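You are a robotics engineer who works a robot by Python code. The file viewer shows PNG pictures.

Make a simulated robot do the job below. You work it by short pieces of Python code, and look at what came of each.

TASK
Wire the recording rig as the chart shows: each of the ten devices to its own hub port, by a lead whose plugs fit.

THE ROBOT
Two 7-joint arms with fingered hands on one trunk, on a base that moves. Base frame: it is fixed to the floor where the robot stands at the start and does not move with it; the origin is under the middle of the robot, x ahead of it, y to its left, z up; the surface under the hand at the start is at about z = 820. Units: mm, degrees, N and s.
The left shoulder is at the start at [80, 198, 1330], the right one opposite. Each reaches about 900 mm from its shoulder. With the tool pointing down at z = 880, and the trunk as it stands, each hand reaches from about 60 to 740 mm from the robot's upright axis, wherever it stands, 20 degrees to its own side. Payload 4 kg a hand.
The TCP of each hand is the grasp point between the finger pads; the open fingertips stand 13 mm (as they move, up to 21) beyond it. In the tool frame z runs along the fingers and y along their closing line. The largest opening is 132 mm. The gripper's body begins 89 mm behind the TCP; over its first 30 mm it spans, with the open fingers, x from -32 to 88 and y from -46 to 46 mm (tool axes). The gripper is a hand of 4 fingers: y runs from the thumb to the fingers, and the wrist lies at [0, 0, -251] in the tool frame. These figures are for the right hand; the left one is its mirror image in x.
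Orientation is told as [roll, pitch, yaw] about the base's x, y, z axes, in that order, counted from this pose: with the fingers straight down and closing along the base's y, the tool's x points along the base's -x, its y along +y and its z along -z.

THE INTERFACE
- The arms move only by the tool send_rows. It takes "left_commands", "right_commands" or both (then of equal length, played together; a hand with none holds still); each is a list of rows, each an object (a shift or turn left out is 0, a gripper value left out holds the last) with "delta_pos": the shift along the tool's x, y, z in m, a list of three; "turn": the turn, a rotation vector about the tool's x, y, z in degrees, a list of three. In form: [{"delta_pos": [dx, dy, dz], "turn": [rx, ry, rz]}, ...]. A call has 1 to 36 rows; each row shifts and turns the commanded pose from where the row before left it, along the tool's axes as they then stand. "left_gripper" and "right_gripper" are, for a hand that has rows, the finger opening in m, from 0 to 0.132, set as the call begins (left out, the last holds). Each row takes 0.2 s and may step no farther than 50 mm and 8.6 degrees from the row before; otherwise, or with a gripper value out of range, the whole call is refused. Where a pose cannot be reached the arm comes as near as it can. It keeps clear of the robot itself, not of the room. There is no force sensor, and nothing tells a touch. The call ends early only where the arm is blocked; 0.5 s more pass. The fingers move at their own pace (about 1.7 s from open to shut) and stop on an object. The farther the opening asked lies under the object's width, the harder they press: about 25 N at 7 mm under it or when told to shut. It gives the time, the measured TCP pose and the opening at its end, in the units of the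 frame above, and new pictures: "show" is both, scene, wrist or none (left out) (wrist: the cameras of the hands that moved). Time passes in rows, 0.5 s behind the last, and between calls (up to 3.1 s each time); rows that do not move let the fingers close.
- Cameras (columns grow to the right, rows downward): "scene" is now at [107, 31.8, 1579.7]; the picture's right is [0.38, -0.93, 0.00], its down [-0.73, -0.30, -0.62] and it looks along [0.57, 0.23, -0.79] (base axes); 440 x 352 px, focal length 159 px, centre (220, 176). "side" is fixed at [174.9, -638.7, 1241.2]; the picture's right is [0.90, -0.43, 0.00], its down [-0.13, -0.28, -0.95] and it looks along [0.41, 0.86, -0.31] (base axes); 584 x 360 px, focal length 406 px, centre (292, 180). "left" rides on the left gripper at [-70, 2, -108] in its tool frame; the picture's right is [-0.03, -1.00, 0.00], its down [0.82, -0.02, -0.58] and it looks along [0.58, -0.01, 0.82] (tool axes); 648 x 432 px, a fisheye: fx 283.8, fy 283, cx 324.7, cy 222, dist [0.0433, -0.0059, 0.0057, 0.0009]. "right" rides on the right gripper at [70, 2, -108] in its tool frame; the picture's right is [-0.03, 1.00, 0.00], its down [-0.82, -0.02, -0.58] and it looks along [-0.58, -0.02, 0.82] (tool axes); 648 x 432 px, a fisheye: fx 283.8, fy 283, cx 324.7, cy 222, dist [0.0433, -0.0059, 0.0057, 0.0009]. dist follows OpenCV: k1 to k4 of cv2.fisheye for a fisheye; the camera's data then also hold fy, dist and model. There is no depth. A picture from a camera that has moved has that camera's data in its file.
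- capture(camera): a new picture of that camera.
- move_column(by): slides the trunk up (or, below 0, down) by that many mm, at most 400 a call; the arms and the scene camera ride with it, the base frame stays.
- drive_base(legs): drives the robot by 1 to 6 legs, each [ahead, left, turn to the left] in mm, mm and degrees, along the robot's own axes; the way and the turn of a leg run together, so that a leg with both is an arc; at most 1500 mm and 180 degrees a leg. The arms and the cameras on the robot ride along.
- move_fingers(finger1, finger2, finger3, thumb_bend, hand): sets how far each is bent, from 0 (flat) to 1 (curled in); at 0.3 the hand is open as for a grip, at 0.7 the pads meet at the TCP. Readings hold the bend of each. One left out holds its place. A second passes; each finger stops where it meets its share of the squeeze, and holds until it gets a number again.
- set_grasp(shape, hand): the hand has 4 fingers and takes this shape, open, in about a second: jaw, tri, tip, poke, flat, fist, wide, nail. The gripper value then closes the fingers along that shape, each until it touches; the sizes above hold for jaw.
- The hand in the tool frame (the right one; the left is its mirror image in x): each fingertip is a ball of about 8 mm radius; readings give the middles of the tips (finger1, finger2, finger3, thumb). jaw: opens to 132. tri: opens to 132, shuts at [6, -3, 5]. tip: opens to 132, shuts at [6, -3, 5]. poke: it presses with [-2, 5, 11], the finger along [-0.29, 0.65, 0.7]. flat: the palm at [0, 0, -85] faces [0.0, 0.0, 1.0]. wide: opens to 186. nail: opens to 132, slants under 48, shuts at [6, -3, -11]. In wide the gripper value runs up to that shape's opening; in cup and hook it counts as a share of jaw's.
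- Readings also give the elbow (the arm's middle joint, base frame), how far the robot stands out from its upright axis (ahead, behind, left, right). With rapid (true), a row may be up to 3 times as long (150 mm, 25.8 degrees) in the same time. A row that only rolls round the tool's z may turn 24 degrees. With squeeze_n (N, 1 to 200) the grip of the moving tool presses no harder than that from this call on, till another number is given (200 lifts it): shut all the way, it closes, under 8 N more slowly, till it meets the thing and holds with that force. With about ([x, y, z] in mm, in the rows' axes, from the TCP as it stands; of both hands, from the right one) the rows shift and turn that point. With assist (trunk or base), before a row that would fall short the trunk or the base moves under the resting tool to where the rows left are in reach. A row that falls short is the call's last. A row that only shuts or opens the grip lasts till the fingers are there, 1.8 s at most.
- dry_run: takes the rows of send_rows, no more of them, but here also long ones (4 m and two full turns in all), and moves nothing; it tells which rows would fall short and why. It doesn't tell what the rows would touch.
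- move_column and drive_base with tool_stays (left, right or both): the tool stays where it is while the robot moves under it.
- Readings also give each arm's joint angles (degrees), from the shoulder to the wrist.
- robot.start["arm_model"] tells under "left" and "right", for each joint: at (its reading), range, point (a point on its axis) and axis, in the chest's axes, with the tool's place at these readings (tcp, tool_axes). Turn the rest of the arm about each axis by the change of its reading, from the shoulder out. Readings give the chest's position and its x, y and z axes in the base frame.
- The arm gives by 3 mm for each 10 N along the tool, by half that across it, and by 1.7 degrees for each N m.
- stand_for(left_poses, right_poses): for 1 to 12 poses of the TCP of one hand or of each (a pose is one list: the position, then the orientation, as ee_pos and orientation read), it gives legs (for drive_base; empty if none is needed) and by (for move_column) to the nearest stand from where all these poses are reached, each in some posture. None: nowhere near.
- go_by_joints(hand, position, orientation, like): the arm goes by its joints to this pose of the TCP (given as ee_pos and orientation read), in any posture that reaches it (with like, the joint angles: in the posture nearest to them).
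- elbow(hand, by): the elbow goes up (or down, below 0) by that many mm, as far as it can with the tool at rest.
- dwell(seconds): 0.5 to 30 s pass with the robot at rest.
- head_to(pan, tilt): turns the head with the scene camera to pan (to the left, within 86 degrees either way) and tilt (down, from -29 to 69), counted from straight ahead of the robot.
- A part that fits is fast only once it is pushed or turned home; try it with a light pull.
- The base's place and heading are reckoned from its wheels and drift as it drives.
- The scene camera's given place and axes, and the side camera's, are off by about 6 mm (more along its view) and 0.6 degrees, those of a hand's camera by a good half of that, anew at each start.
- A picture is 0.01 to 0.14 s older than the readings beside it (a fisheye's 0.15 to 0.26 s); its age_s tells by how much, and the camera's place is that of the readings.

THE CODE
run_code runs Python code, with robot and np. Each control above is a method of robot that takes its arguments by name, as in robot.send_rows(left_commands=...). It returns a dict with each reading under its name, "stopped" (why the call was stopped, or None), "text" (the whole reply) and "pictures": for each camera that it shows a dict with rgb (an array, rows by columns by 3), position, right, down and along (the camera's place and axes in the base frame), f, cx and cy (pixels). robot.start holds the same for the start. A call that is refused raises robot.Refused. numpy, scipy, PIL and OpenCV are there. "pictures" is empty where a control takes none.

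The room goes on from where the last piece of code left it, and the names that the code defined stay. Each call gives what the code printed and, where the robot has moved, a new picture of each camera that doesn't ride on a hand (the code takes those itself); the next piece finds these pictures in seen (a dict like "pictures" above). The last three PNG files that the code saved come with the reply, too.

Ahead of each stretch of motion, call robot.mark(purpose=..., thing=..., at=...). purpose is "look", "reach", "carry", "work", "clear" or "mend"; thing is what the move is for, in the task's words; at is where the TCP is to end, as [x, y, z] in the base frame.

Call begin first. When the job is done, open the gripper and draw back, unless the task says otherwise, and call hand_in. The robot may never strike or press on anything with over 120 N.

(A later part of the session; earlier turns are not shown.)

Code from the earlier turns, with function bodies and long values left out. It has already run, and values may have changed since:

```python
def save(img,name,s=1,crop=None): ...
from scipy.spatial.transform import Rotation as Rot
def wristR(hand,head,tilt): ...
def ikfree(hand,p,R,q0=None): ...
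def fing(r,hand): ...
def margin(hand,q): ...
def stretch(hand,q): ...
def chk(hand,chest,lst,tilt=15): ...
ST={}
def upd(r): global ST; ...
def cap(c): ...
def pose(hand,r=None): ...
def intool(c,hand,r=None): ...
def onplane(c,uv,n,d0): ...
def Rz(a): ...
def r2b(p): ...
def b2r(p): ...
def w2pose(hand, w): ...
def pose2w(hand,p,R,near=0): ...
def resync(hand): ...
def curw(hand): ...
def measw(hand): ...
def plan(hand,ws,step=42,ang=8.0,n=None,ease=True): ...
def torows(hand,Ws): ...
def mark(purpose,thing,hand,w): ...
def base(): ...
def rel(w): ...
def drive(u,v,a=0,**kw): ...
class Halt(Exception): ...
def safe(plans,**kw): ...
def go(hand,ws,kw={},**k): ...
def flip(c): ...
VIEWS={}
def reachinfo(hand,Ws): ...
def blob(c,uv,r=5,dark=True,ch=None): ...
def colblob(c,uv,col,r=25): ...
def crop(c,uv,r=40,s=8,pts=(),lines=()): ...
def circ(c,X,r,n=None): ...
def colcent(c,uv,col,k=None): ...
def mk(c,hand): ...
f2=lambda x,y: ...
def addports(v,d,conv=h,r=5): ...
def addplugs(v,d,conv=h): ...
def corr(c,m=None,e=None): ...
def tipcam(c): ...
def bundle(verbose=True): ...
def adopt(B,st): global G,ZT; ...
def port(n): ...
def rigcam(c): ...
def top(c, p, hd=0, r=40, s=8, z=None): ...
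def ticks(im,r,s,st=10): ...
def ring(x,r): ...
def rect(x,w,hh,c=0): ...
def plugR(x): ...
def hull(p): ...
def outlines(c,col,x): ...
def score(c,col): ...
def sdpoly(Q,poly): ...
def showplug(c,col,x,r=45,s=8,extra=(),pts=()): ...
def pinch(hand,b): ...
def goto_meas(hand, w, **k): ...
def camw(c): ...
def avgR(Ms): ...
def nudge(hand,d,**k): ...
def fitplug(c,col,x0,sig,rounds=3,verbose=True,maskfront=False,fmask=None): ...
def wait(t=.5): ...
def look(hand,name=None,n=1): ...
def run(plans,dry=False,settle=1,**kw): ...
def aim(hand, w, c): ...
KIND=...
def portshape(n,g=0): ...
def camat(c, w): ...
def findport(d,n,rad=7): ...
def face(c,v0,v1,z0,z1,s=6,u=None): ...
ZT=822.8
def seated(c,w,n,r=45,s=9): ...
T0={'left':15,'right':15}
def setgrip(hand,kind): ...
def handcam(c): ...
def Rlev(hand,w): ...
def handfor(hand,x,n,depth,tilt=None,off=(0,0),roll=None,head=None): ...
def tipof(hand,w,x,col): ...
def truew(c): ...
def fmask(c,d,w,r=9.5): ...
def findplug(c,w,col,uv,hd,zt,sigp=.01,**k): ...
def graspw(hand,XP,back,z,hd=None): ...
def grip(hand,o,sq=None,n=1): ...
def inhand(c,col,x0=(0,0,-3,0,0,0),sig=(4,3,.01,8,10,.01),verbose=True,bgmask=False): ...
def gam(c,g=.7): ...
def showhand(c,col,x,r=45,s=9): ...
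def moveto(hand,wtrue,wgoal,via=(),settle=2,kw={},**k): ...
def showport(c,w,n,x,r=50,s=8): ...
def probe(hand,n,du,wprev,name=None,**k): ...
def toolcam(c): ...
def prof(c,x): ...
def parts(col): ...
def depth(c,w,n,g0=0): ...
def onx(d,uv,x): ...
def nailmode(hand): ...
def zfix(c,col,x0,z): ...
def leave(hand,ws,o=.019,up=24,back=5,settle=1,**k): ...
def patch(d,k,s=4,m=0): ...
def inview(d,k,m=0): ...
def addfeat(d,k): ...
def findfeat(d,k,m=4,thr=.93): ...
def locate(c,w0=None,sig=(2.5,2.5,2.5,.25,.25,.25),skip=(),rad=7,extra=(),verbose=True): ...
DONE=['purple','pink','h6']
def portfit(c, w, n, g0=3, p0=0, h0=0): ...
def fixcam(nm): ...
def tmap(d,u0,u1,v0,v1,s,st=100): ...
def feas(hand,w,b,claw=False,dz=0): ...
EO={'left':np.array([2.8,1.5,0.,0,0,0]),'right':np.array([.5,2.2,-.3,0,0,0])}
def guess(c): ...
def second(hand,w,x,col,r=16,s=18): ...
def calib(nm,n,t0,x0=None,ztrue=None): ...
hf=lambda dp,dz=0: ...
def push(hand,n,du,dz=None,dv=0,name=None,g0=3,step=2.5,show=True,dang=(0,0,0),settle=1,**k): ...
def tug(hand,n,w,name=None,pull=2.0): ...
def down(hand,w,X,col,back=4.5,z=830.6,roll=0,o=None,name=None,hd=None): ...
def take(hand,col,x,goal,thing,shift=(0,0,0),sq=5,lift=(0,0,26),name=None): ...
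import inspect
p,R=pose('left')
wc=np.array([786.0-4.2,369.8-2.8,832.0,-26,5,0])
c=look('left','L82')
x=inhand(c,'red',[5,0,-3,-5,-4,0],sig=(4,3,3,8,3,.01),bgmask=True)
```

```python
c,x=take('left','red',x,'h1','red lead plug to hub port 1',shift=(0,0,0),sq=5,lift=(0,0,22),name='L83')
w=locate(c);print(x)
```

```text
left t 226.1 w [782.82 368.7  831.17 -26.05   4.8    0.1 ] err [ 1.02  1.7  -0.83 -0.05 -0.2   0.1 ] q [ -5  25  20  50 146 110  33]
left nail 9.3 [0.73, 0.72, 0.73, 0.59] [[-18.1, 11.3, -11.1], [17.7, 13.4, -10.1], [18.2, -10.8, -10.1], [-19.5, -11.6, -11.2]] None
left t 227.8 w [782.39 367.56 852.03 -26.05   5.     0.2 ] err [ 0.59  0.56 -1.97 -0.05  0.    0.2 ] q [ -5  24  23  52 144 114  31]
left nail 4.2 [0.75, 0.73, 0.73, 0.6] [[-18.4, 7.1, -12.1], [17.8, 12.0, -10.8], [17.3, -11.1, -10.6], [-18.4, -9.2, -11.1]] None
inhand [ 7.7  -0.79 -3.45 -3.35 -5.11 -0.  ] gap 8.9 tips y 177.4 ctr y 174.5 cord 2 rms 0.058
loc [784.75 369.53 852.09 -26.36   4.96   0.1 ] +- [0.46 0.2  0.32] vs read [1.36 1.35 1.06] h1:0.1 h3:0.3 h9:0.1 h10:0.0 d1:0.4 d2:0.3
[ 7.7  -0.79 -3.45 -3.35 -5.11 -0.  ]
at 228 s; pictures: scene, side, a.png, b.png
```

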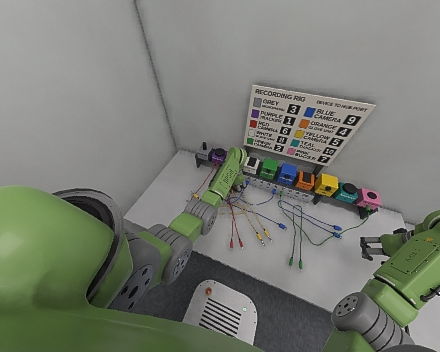

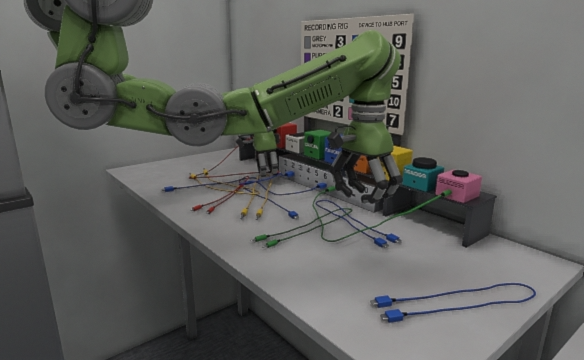

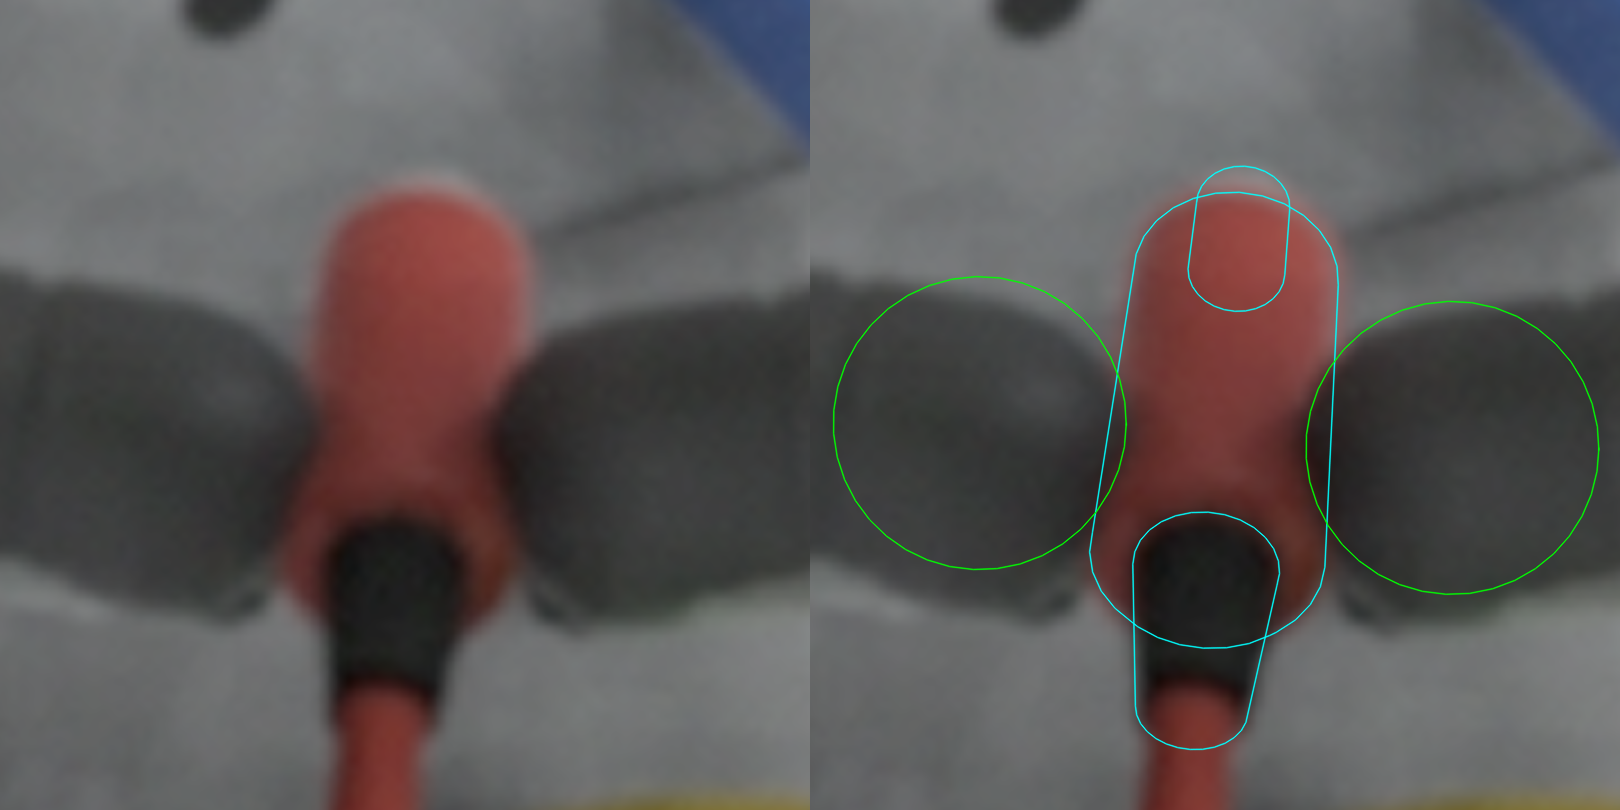

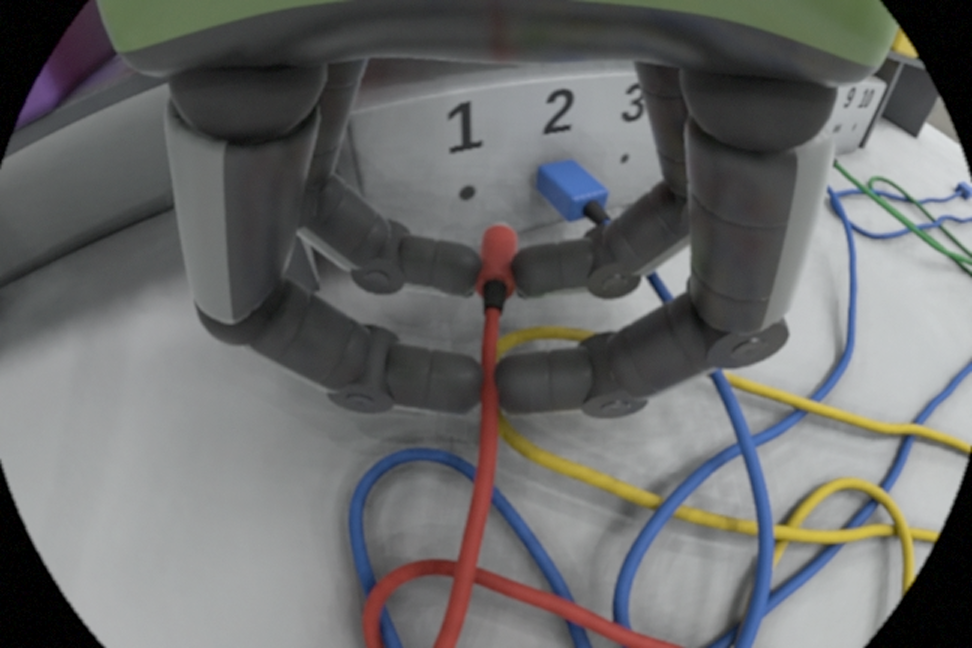

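```python
def hf(hand,x,n,dep,roll=None,off=(0,0),pitch=0,yaw=0):
    # hand pose that puts the plug's tip at depth dep on the port's axis, the plug square to the face
    col=KIND[n];w=handfor(hand,x,n,dep,roll=roll,off=off)
    for it in range(4):
        a=Rlev(hand,w)@plugR(x)[:,0];w[3]-=np.degrees(np.arctan2(a[1],a[0]))-yaw;w[4]-=np.degrees(np.arcsin(a[2]))-pitch
    w[:3]+=port(n)+[dep,off[0],off[1]]-tipof(hand,w,x,col);return w
xa=x.copy();xa[4]-=1.0
wg=hf('left',xa,'h1',-4,roll=-12);print(wg,feas('left',wg,base()[0]))
moveto('left',w,wg,via=[[786,366,858,-15,8,-10],wg+[-4,0,2,0,0,0]],step=14,ang=7,settle=1,kw=dict(left_gripper=0,squeeze_n=200));fing(ST,'left')
c=look('left','L84');w=locate(c,skip=['h1'])
x=inhand(c,'red',x,sig=(4,3,3,8,8,.01));print(tipof('left',w,x,'red')-port('h1'))
save(showport(c,w,'h1',x),'a.png');save(gam(c)['rgb'],'b.png',1.5)
```

```text
[795.16 360.71 853.24   3.41  10.41 -12.  ] (np.float64(563.6362221283526), np.float64(-2.2996543335713877), np.float64(54.70550250911832))
left t 230.1 w [792.08 358.89 852.91   3.97  10.23 -12.11] err [-0.14  0.7  -2.24  0.2  -0.22 -0.01] q [ -3  20  20  60 157 107  64]
left nail 2.2 [0.77, 0.73, 0.74, 0.87] [[-17.9, 2.6, -13.8], [17.9, 10.6, -12.0], [17.7, -10.0, -11.7], [-18.6, -5.6, -12.8]] None
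loc [795.15 360.08 853.82   3.57  10.26 -12.05] +- [0.42 0.15 0.23] vs read [2.15 2.17 1.18] h5:0.3 h8:0.1 green:0.1 d1:0.1 d6:0.3 d7:0.4
inhand [ 7.73 -0.9  -2.15 -1.68 -2.6   0.  ] gap 7.5 tips y 176.1 ctr y 172.4 cord -1 rms 0.06
[-4.16  0.47  2.94]
at 231 s; pictures: scene, side, a.png, b.png
```

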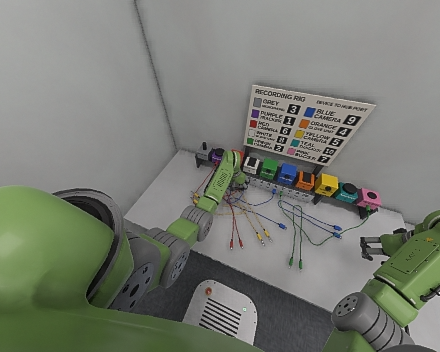

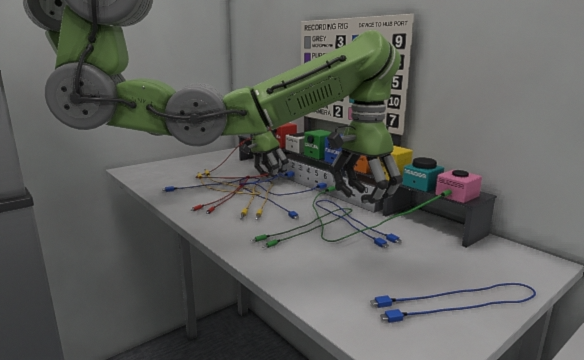

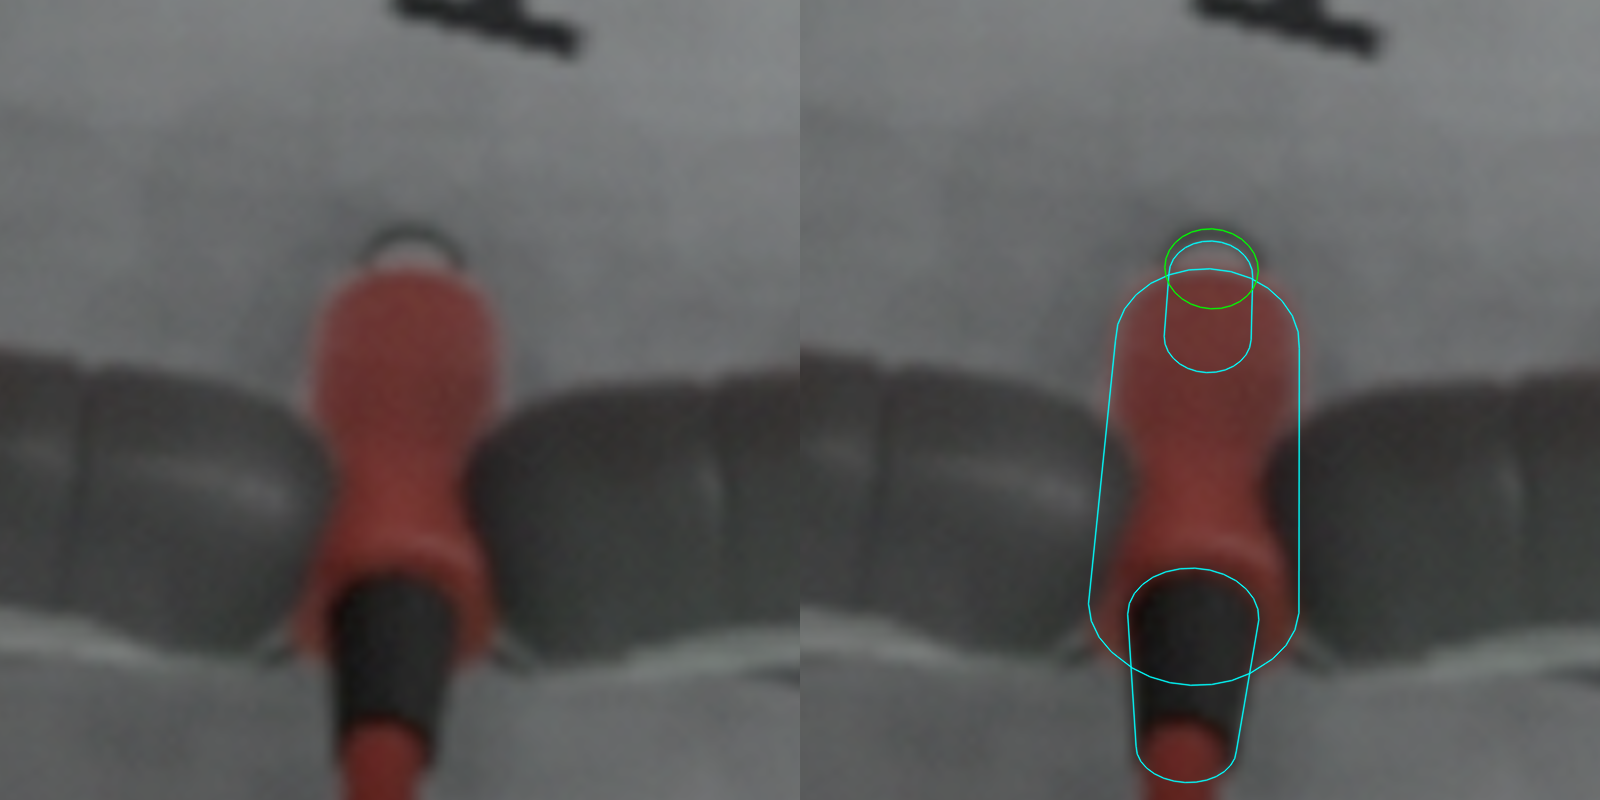

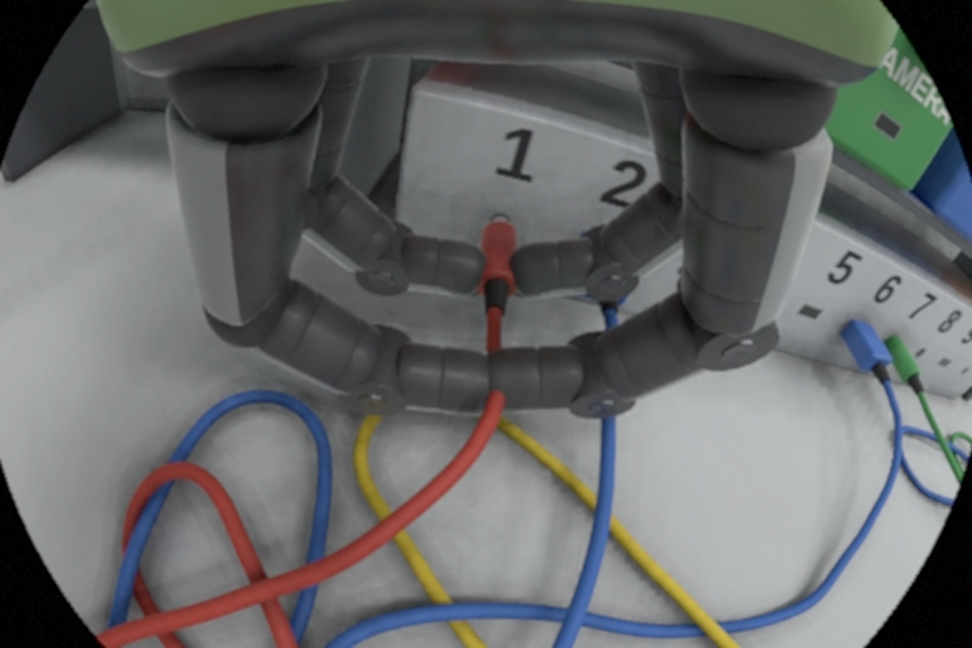

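```python
xa=x.copy();xa[4]-=1.0;xa[2]+=0.0
wg=hf('left',xa,'h1',4,roll=-12,off=(0,-.3));w1=hf('left',xa,'h1',-2,roll=-12,off=(0,-.4));print(w1,wg)
mark('work','red lead plug into hub port 1','left',hf('left',xa,'h1',8.5,roll=-12))
EO['left'][:3]=(w-curw('left'))[:3];print(EO)
moveto('left',w,wg,via=[w1],step=3,ang=3,settle=1)
c=look('left','L85');w=locate(c,skip=['h1']);X=portfit(c,w,'h1',4.5)
print('give',(w-curw('left')-EO['left'])[:3])
x2=inhand(c,'red',x,sig=(4,3,3,8,8,.01));print(tipof('left',w,x2,'red')-port('h1'))
save(showport(c,w,'h1',x2),'a.png')
```

```text
[797.35 360.86 851.85   1.71   8.24 -12.  ] [803.35 360.86 851.95   1.71   8.24 -12.  ]
{'left': array([ 2.94,  1.9 , -1.33,  0.  ,  0.  ,  0.  ]), 'right': array([ 0.5,  2.2, -0.3,  0. ,  0. ,  0. ])}
left t 232.5 w [799.85 359.69 851.45   1.9    8.19 -12.18] err [-0.56  0.73 -1.84 -0.01 -0.25 -0.13] q [ -2  25  18  55 157 107  61]
loc [802.3  361.06 851.62   1.58   8.29 -12.13] +- [0.36 0.15 0.2 ] vs read [1.57 1.37 0.56] h5:0.3 h8:0.2 h9:0.1 green:0.1 d1:0.2 d6:0.3 d7:0.5
h1 gap 6.8 off [-0.15 -0.01] yaw,pitch,roll [-1.  -0.4  0. ]
give [-1.05  0.2  -0.33]
inhand [ 7.29 -1.02 -2.01 -2.29 -3.74  0.  ] gap 7.4 tips y 176.0 ctr y 172.8 cord -1 rms 0.059
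[ 2.5  -0.2  -0.47]
at 233 s; pictures: scene, side, a.png
```

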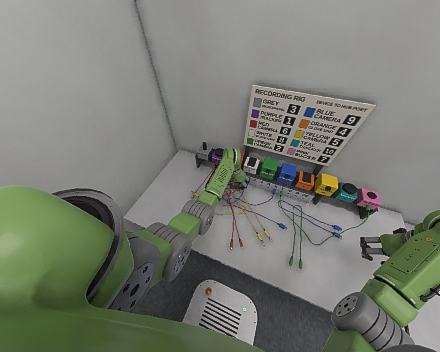

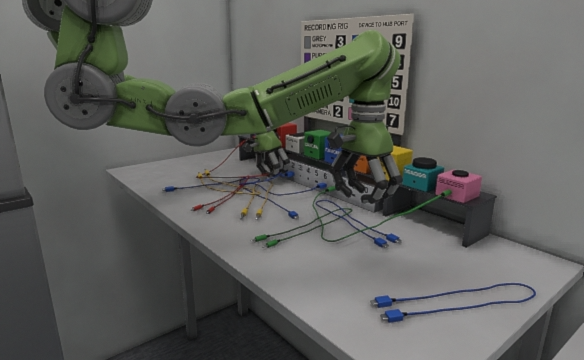

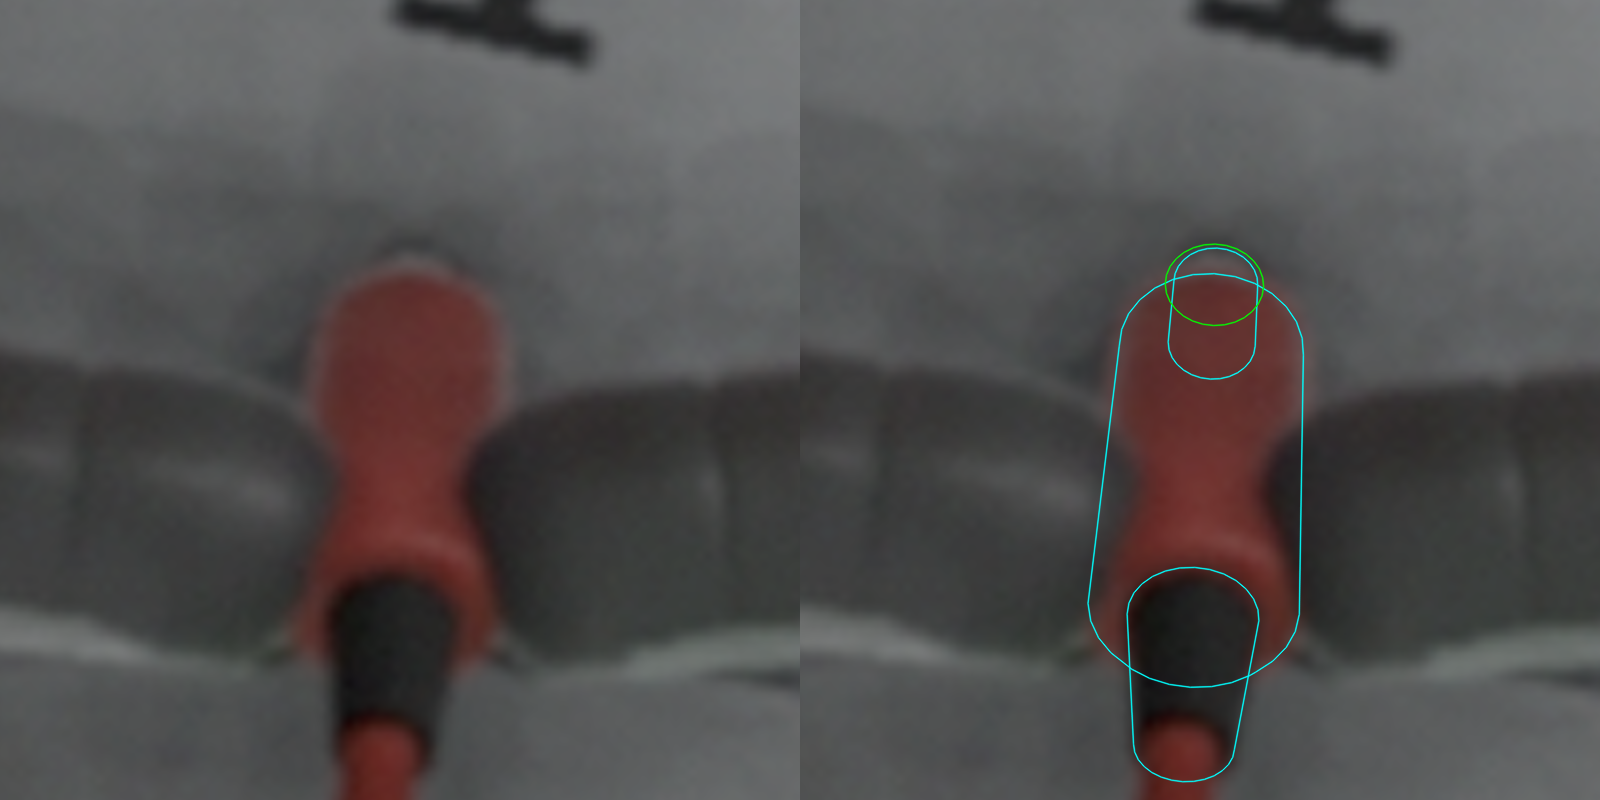

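```python
c,w,X=push('left','h1',9.5,dz=1.2,name='L86',g0=0)
save(gam(c)['rgb'],'b.png',1.5)
```

```text
left t 233.9 w [808.23 360.37 851.64   1.98   8.19 -12.28] err [-1.68  1.41 -2.84  0.08 -0.24 -0.23] q [ -2  27  17  53 158 106  62]
h1 gap -0.4 off [-0.03  0.  ] yaw,pitch,roll [-1.2 -0.2  0. ]
w [810.08 361.13 851.58   1.58   8.26 -12.26] give [-2.8  0.3 -1.6] ['h5', 'h8', 'green', 'd1', 'd6', 'd7'] [ 10.6 -10. ]
at 234 s; pictures: scene, side, a.png, b.png
```

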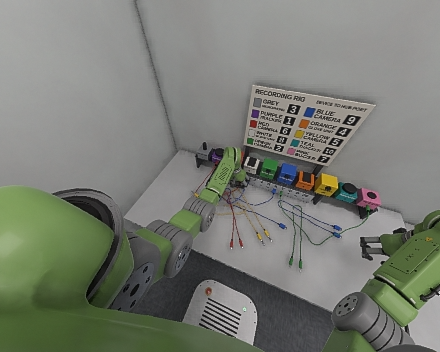

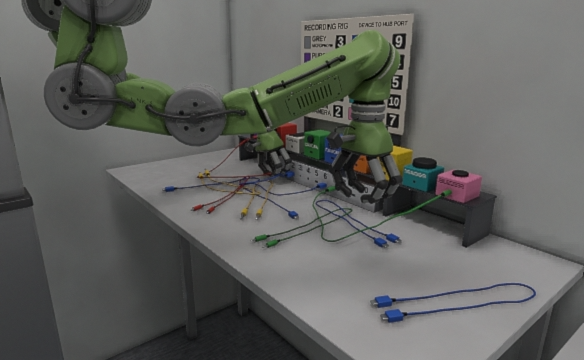

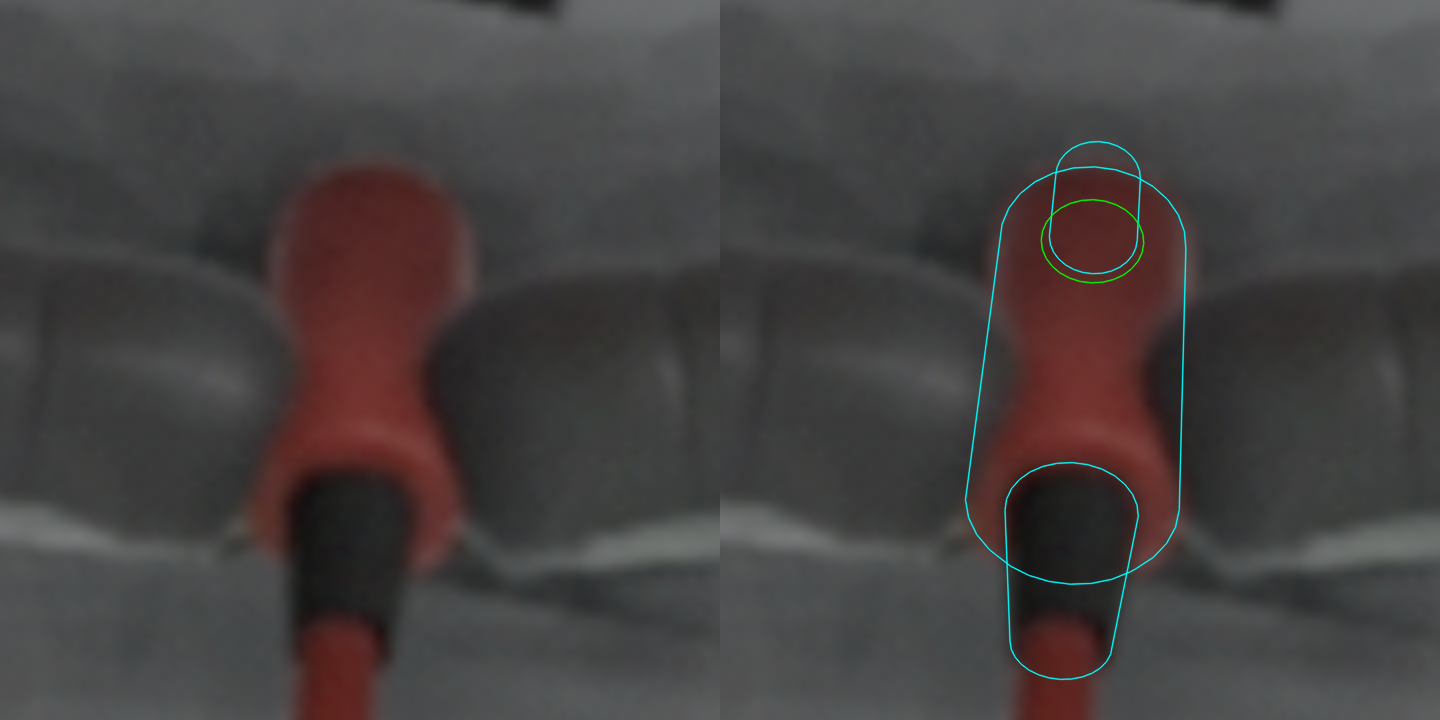

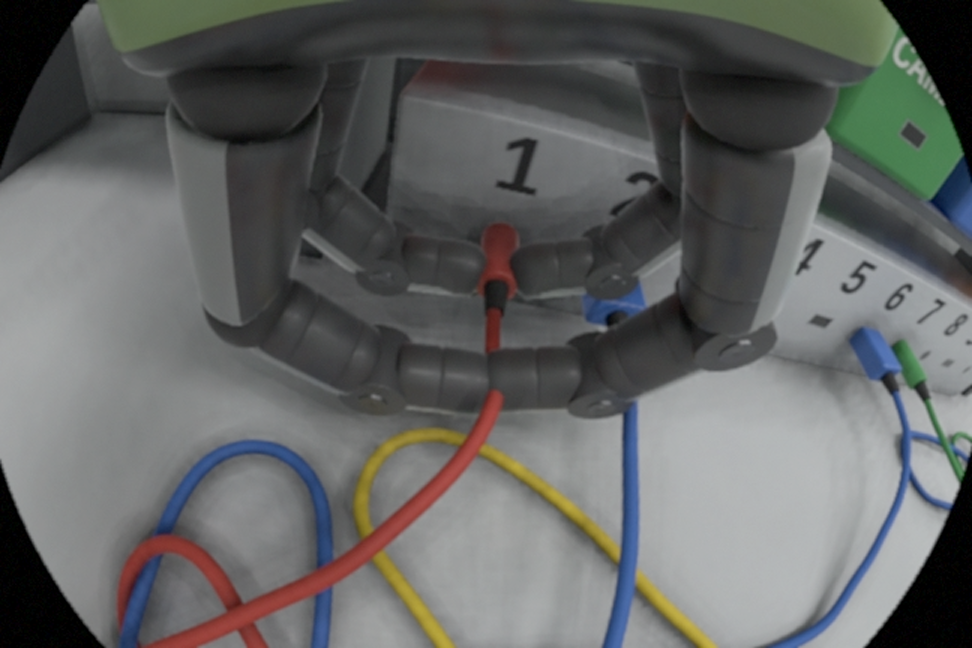

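```python
c,w2,X=tug('left','h1',w,'L87')
save(showplug(gam(camat(c,w2)),'red',X,45,8),'a.png')
sc=fixcam('scene');save(tmap(sc,380,860,-380,680,1.4),'b.png')
```

```text
left t 234.8 w [808.02 360.47 851.6    1.86   8.39 -12.17] err [ 2.88  1.51 -0.51 -0.05 -0.04 -0.12] q [ -2  26  17  54 158 106  62]
h1 gap -0.4 off [-0.07 -0.  ] yaw,pitch,roll [-1.4 -0.3 -0. ]
tug: hand moved [-0.23  0.07 -0.04] give [1.8 0.3 0.8]
at 235 s; pictures: scene, side, a.png, b.png
```

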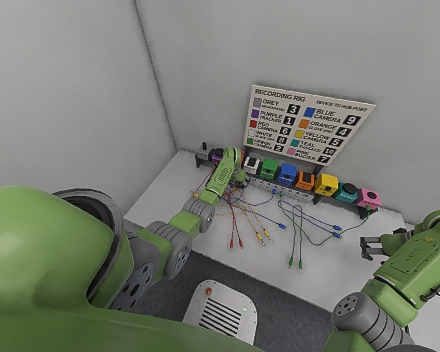

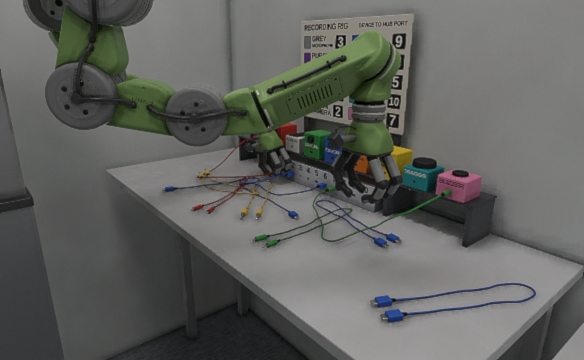

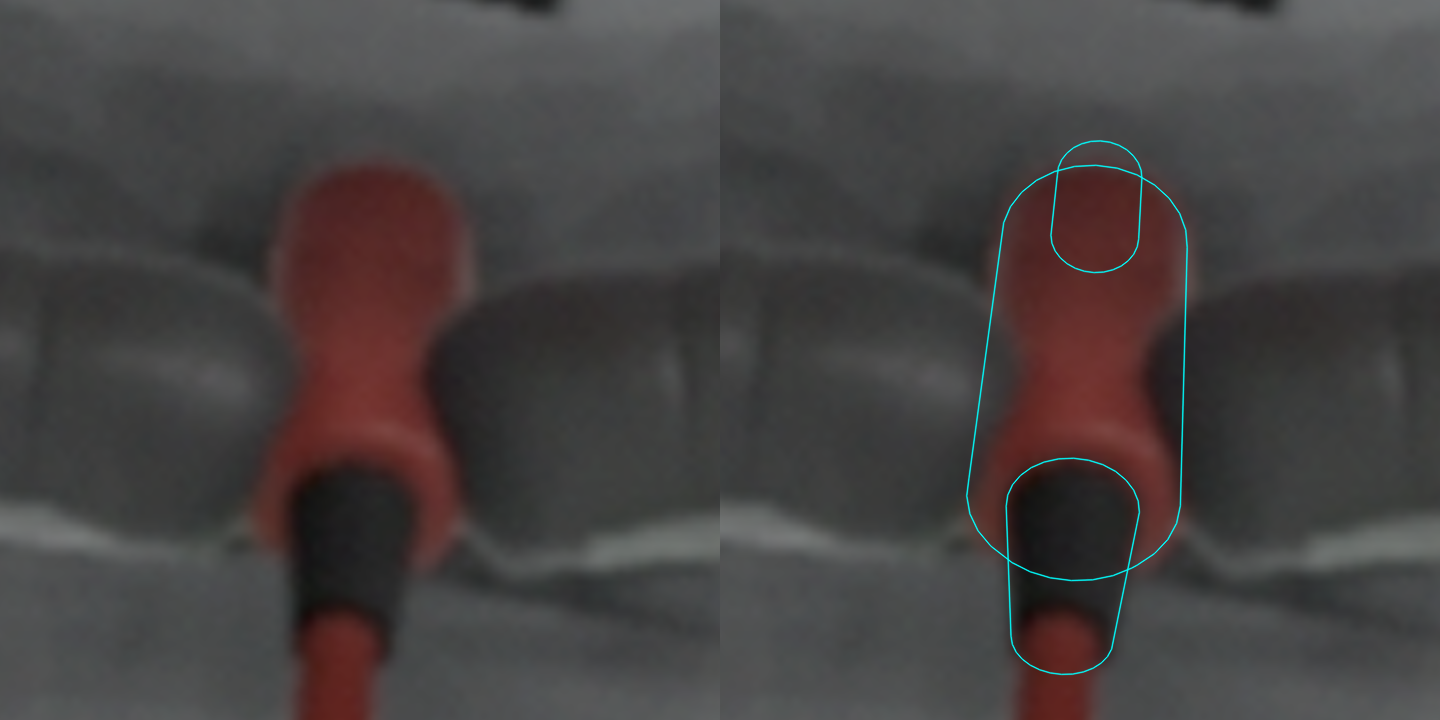

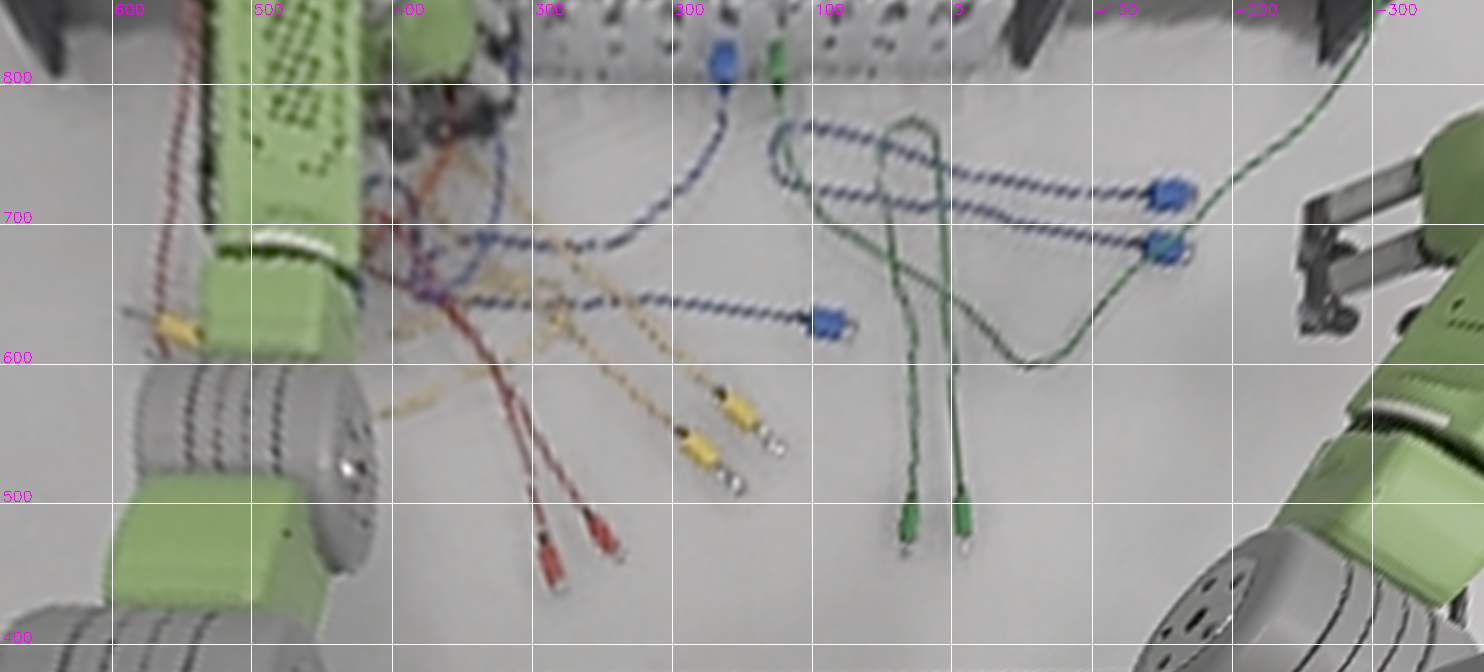

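```python
DONE.append('h1')
c2=look('right','R62');w2=locate(c2)
EST={}
ims=[]
for nm,col,uv,hd in [('BC2','blue',(90,242),-100),('GA1','green',(92,370),180),('GA2','green',(122,374),180),('YA1','yellow',(41,286),-135),('YA2','yellow',(21,305),-137),('BB1','blue',(293,176),-90),('BB2','blue',(283,202),-90),('BA1','blue',(447,358),160),('BA2','blue',(485,370),160)]:
    try:
        EST[nm]=findplug(c2,w2,col,uv,hd,ZT,verbose=False);print(nm,EST[nm]);ims.append(showplug(gam(camat(c2,w2)),col,EST[nm],25,6)[:,300:])
    except Exception as e: print(nm,e)
save(np.vstack([np.hstack(ims[:5]),np.hstack(ims[5:]+[ims[0]*0]*(10-len(ims)))]),'a.png')
```

```text
loc [ 602.09 -187.31  979.07   -0.11   -0.03   -0.1 ] +- [1.17 0.48 0.89] vs read [ 1.17  3.37 -0.7 ] h3:0.1 h4:0.1 h5:0.1 teal:0.0 blue:0.1 green:0.1 tteal:0.0
BC2 [ 644.27   95.19  827.8  -104.62    0.      0.  ]
GA1 [500.24  35.61 828.6  172.08   0.     0.  ]
GA2 [503.52  -2.62 828.6  182.56   0.    -0.  ]
YA1 [ 580.27  155.88  829.8  -131.64    0.     -0.  ]
YA2 [ 552.42  184.34  829.8  -132.75    0.      0.  ]
BB1 [ 734.72 -152.27  827.8   -94.3    -0.     -0.  ]
BB2 [ 696.12 -149.17  827.8   -98.7    -0.     -0.  ]
BA1 [ 523.65 -296.17  827.8   154.27   -0.      0.  ]
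BA2 [ 506.02 -331.83  827.8   154.49   -0.     -0.  ]
at 235 s; pictures: a.png
```

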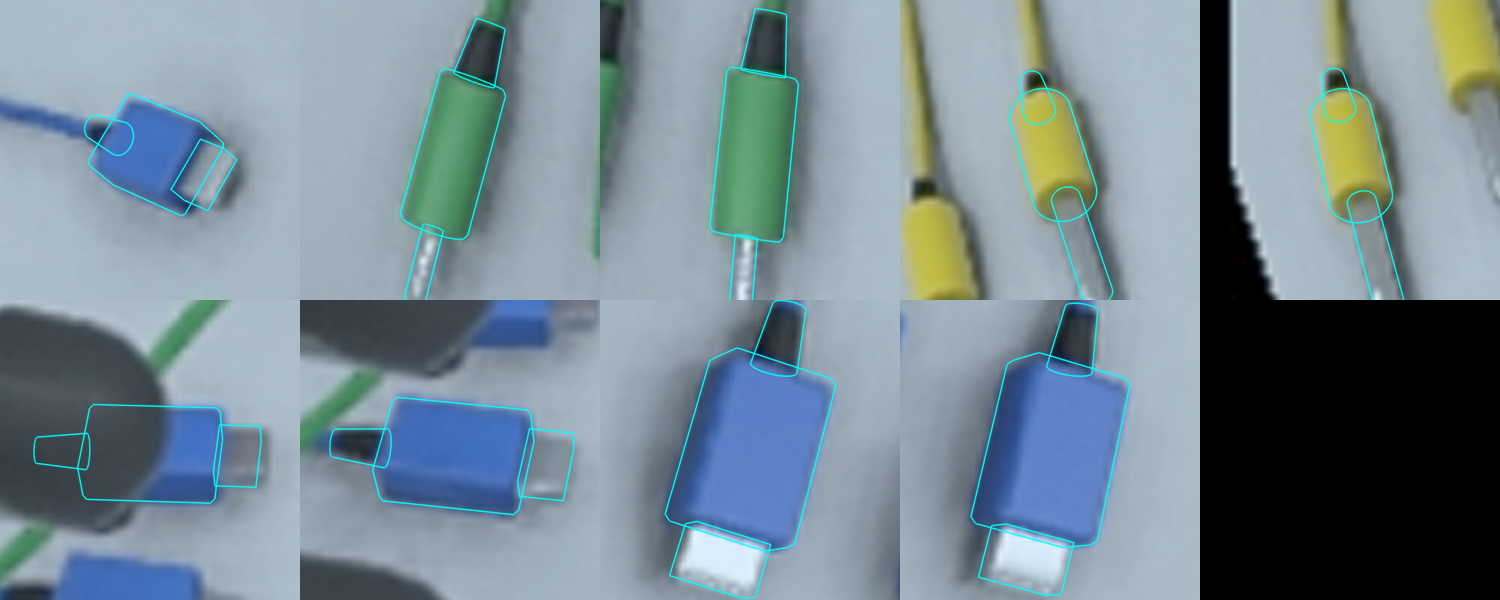

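```python
def release(hand,thing,o=.017,up=26,back=5,side=0,relax=True):
    w0=curw(hand);d=Rz(w0[3])[:,0]
    # take the test pull off while the fingers open, then rise
    w1=w0+([1.6,0,.6,0,0,0] if relax else 0)
    up_=Rot.from_euler('x',w0[5],degrees=True).apply([0,side,up])
    wg=w1+np.r_[-back*d+up_,0,0,0];mark('clear',thing,hand,wg)
    P=np.vstack([w0+(w1-w0)*.7,w1,w1+[0,0,.1,0,0,0],w1+[0,0,.25,0,0,0],w1+(wg-w1)*.3,wg])
    return safe({hand:P},settle=0,**{hand+'_gripper':o})
def hover(hand,nm,col,thing,via,back=5.5,z=860,roll=0,o=None,hd=None,name=None,**k):
    X=EST[nm];wg=graspw(hand,X,back,z,hd);wg[5]=roll;mark('reach',thing,hand,np.r_[wg[:2],831,wg[3:]])
    kw={} if o is None else {hand+'_gripper':o}
    go(hand,[np.array(list(v)+[0]*(6-len(v)),float) for v in via]+[wg-EO[hand]],kw=dict(settle=1,**kw),**k)
    c=look(hand,name);w=locate(c,guess(c))
    X2=findplug(c,w,col,X[:3],X[3],ZT);print(nm,X2,'moved',X2[:2]-X[:2]);EST[nm]=X2
    save(showplug(gam(camat(c,w)),col,X2,45,8),'a.png');save(gam(c)['rgb'],'b.png',1.5);return c,w,X2
release('left','red lead plug in hub port 1')
T0['left']=5
c,w,X=hover('left','BC2','blue','blue lead plug for the red camera',[[770,345,905,-10,6,-4],[690,190,905,-70,5,0]],o=.025,name='L88')
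```

```text
left t 236.6 w [801.33 365.51 878.5    2.12   8.69 -11.97] err [-0.41  1.29  0.35  0.22  0.26  0.08] q [ -2  24  21  57 154 113  59]
left t 240.2 w [ 642.37   97.3   860.13 -104.86    5.      0.  ] err [-0.35 -1.32 -1.21 -0.24  0.    0.  ] q [-35  19  31  49 144 119 -20]
loc [ 642.35   98.24  858.61 -104.9     4.84   -0.01] +- [0.69 0.56 0.86] vs read [-3.22 -1.5  -0.46] h8:0.0 h9:0.0 h10:0.0 d10:0.2
plug [ 643.5    95.07  827.8  -102.     -0.      0.  ] +- [0.03 0.04 0.01 0.13 0.01 0.01] rms 0.065
BC2 [ 643.5    95.07  827.8  -102.     -0.      0.  ] moved [-0.77 -0.13]
at 240 s; pictures: scene, side, a.png, b.png
```

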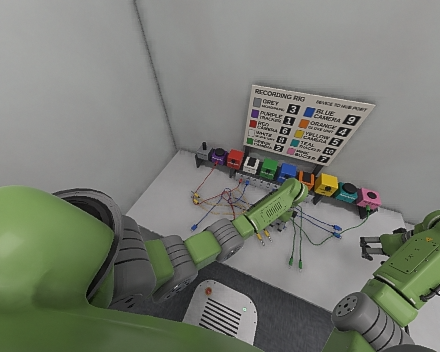

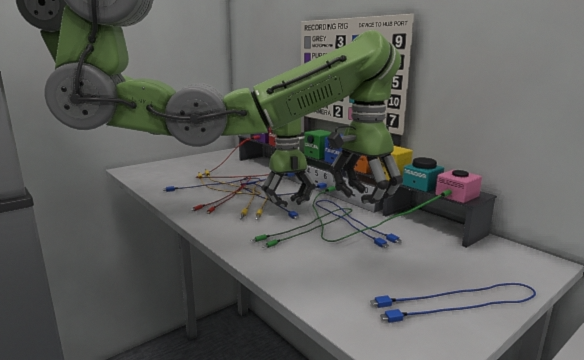

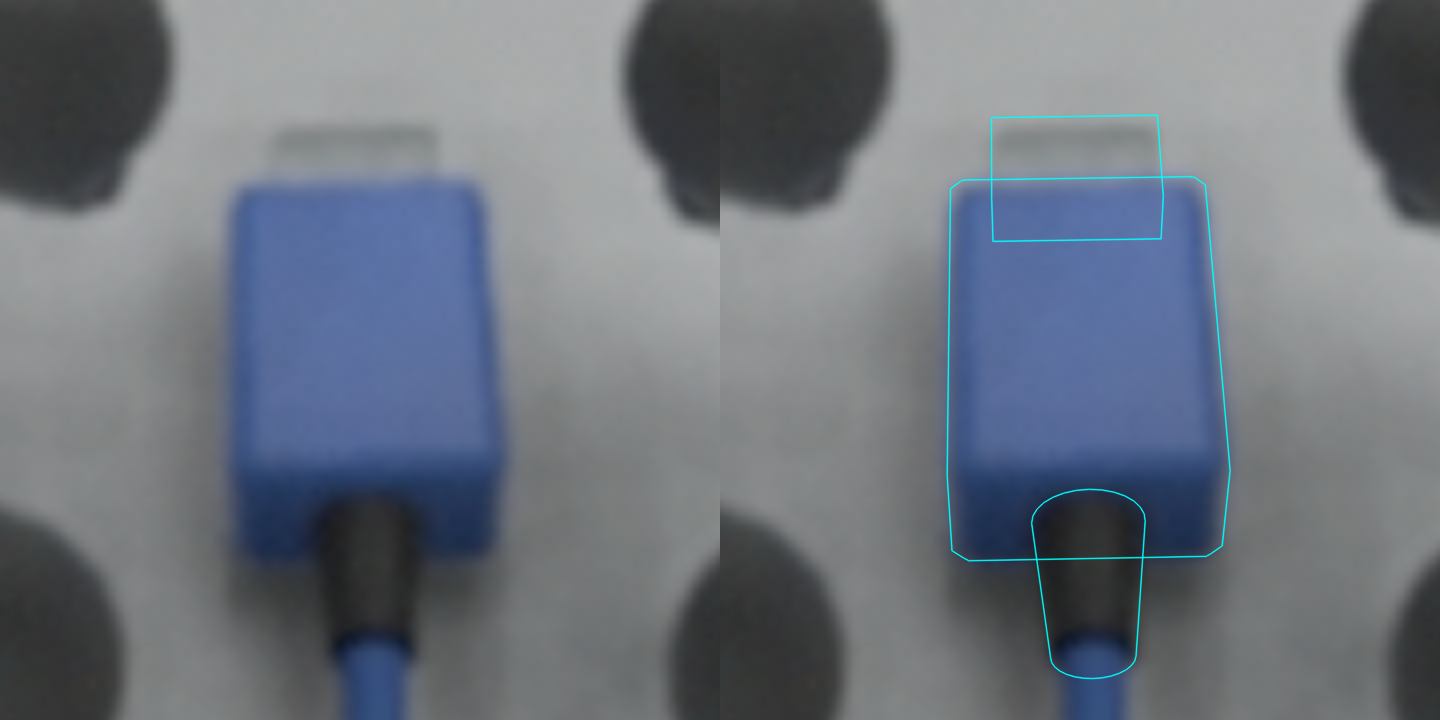

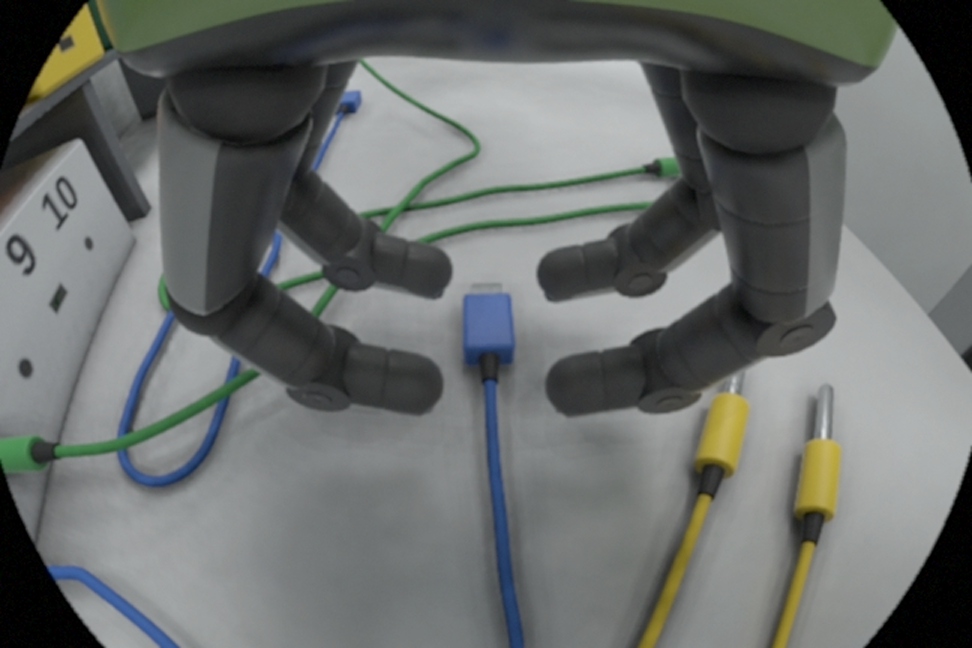

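```python
T0['left']=4
c,x=down('left',w,X,'blue',back=5.5,z=830.2,name='L89');w=locate(c,guess(c));fing(ST,'left')
```

```text
left t 241.3 w [ 648.59  101.05  830.36 -101.78    4.1    -0.2 ] err [ 3.57  0.22 -2.56 -0.05 -0.06 -0.21] q [-35  21  26  47 146 114 -15]
inhand [ 9.36 -0.92 -6.85  0.66  0.94  0.75] gap 23.8 tips y 181.9 ctr y 176.9 cord -1 rms 0.055
loc [ 646.47  101.88  831.53 -101.9     4.09   -0.04] +- [1.26 0.97 0.92] vs read [-2.98 -1.02  1.08] h9:0.1 h10:0.1
left nail 23.2 [0.68, 0.68, 0.68, 0.53] [[-18.4, 20.2, -11.3], [17.8, 19.6, -9.8], [18.6, -20.2, -9.8], [-18.1, -19.8, -9.7]] None
at 241 s; pictures: scene, side, a.png, b.png
```

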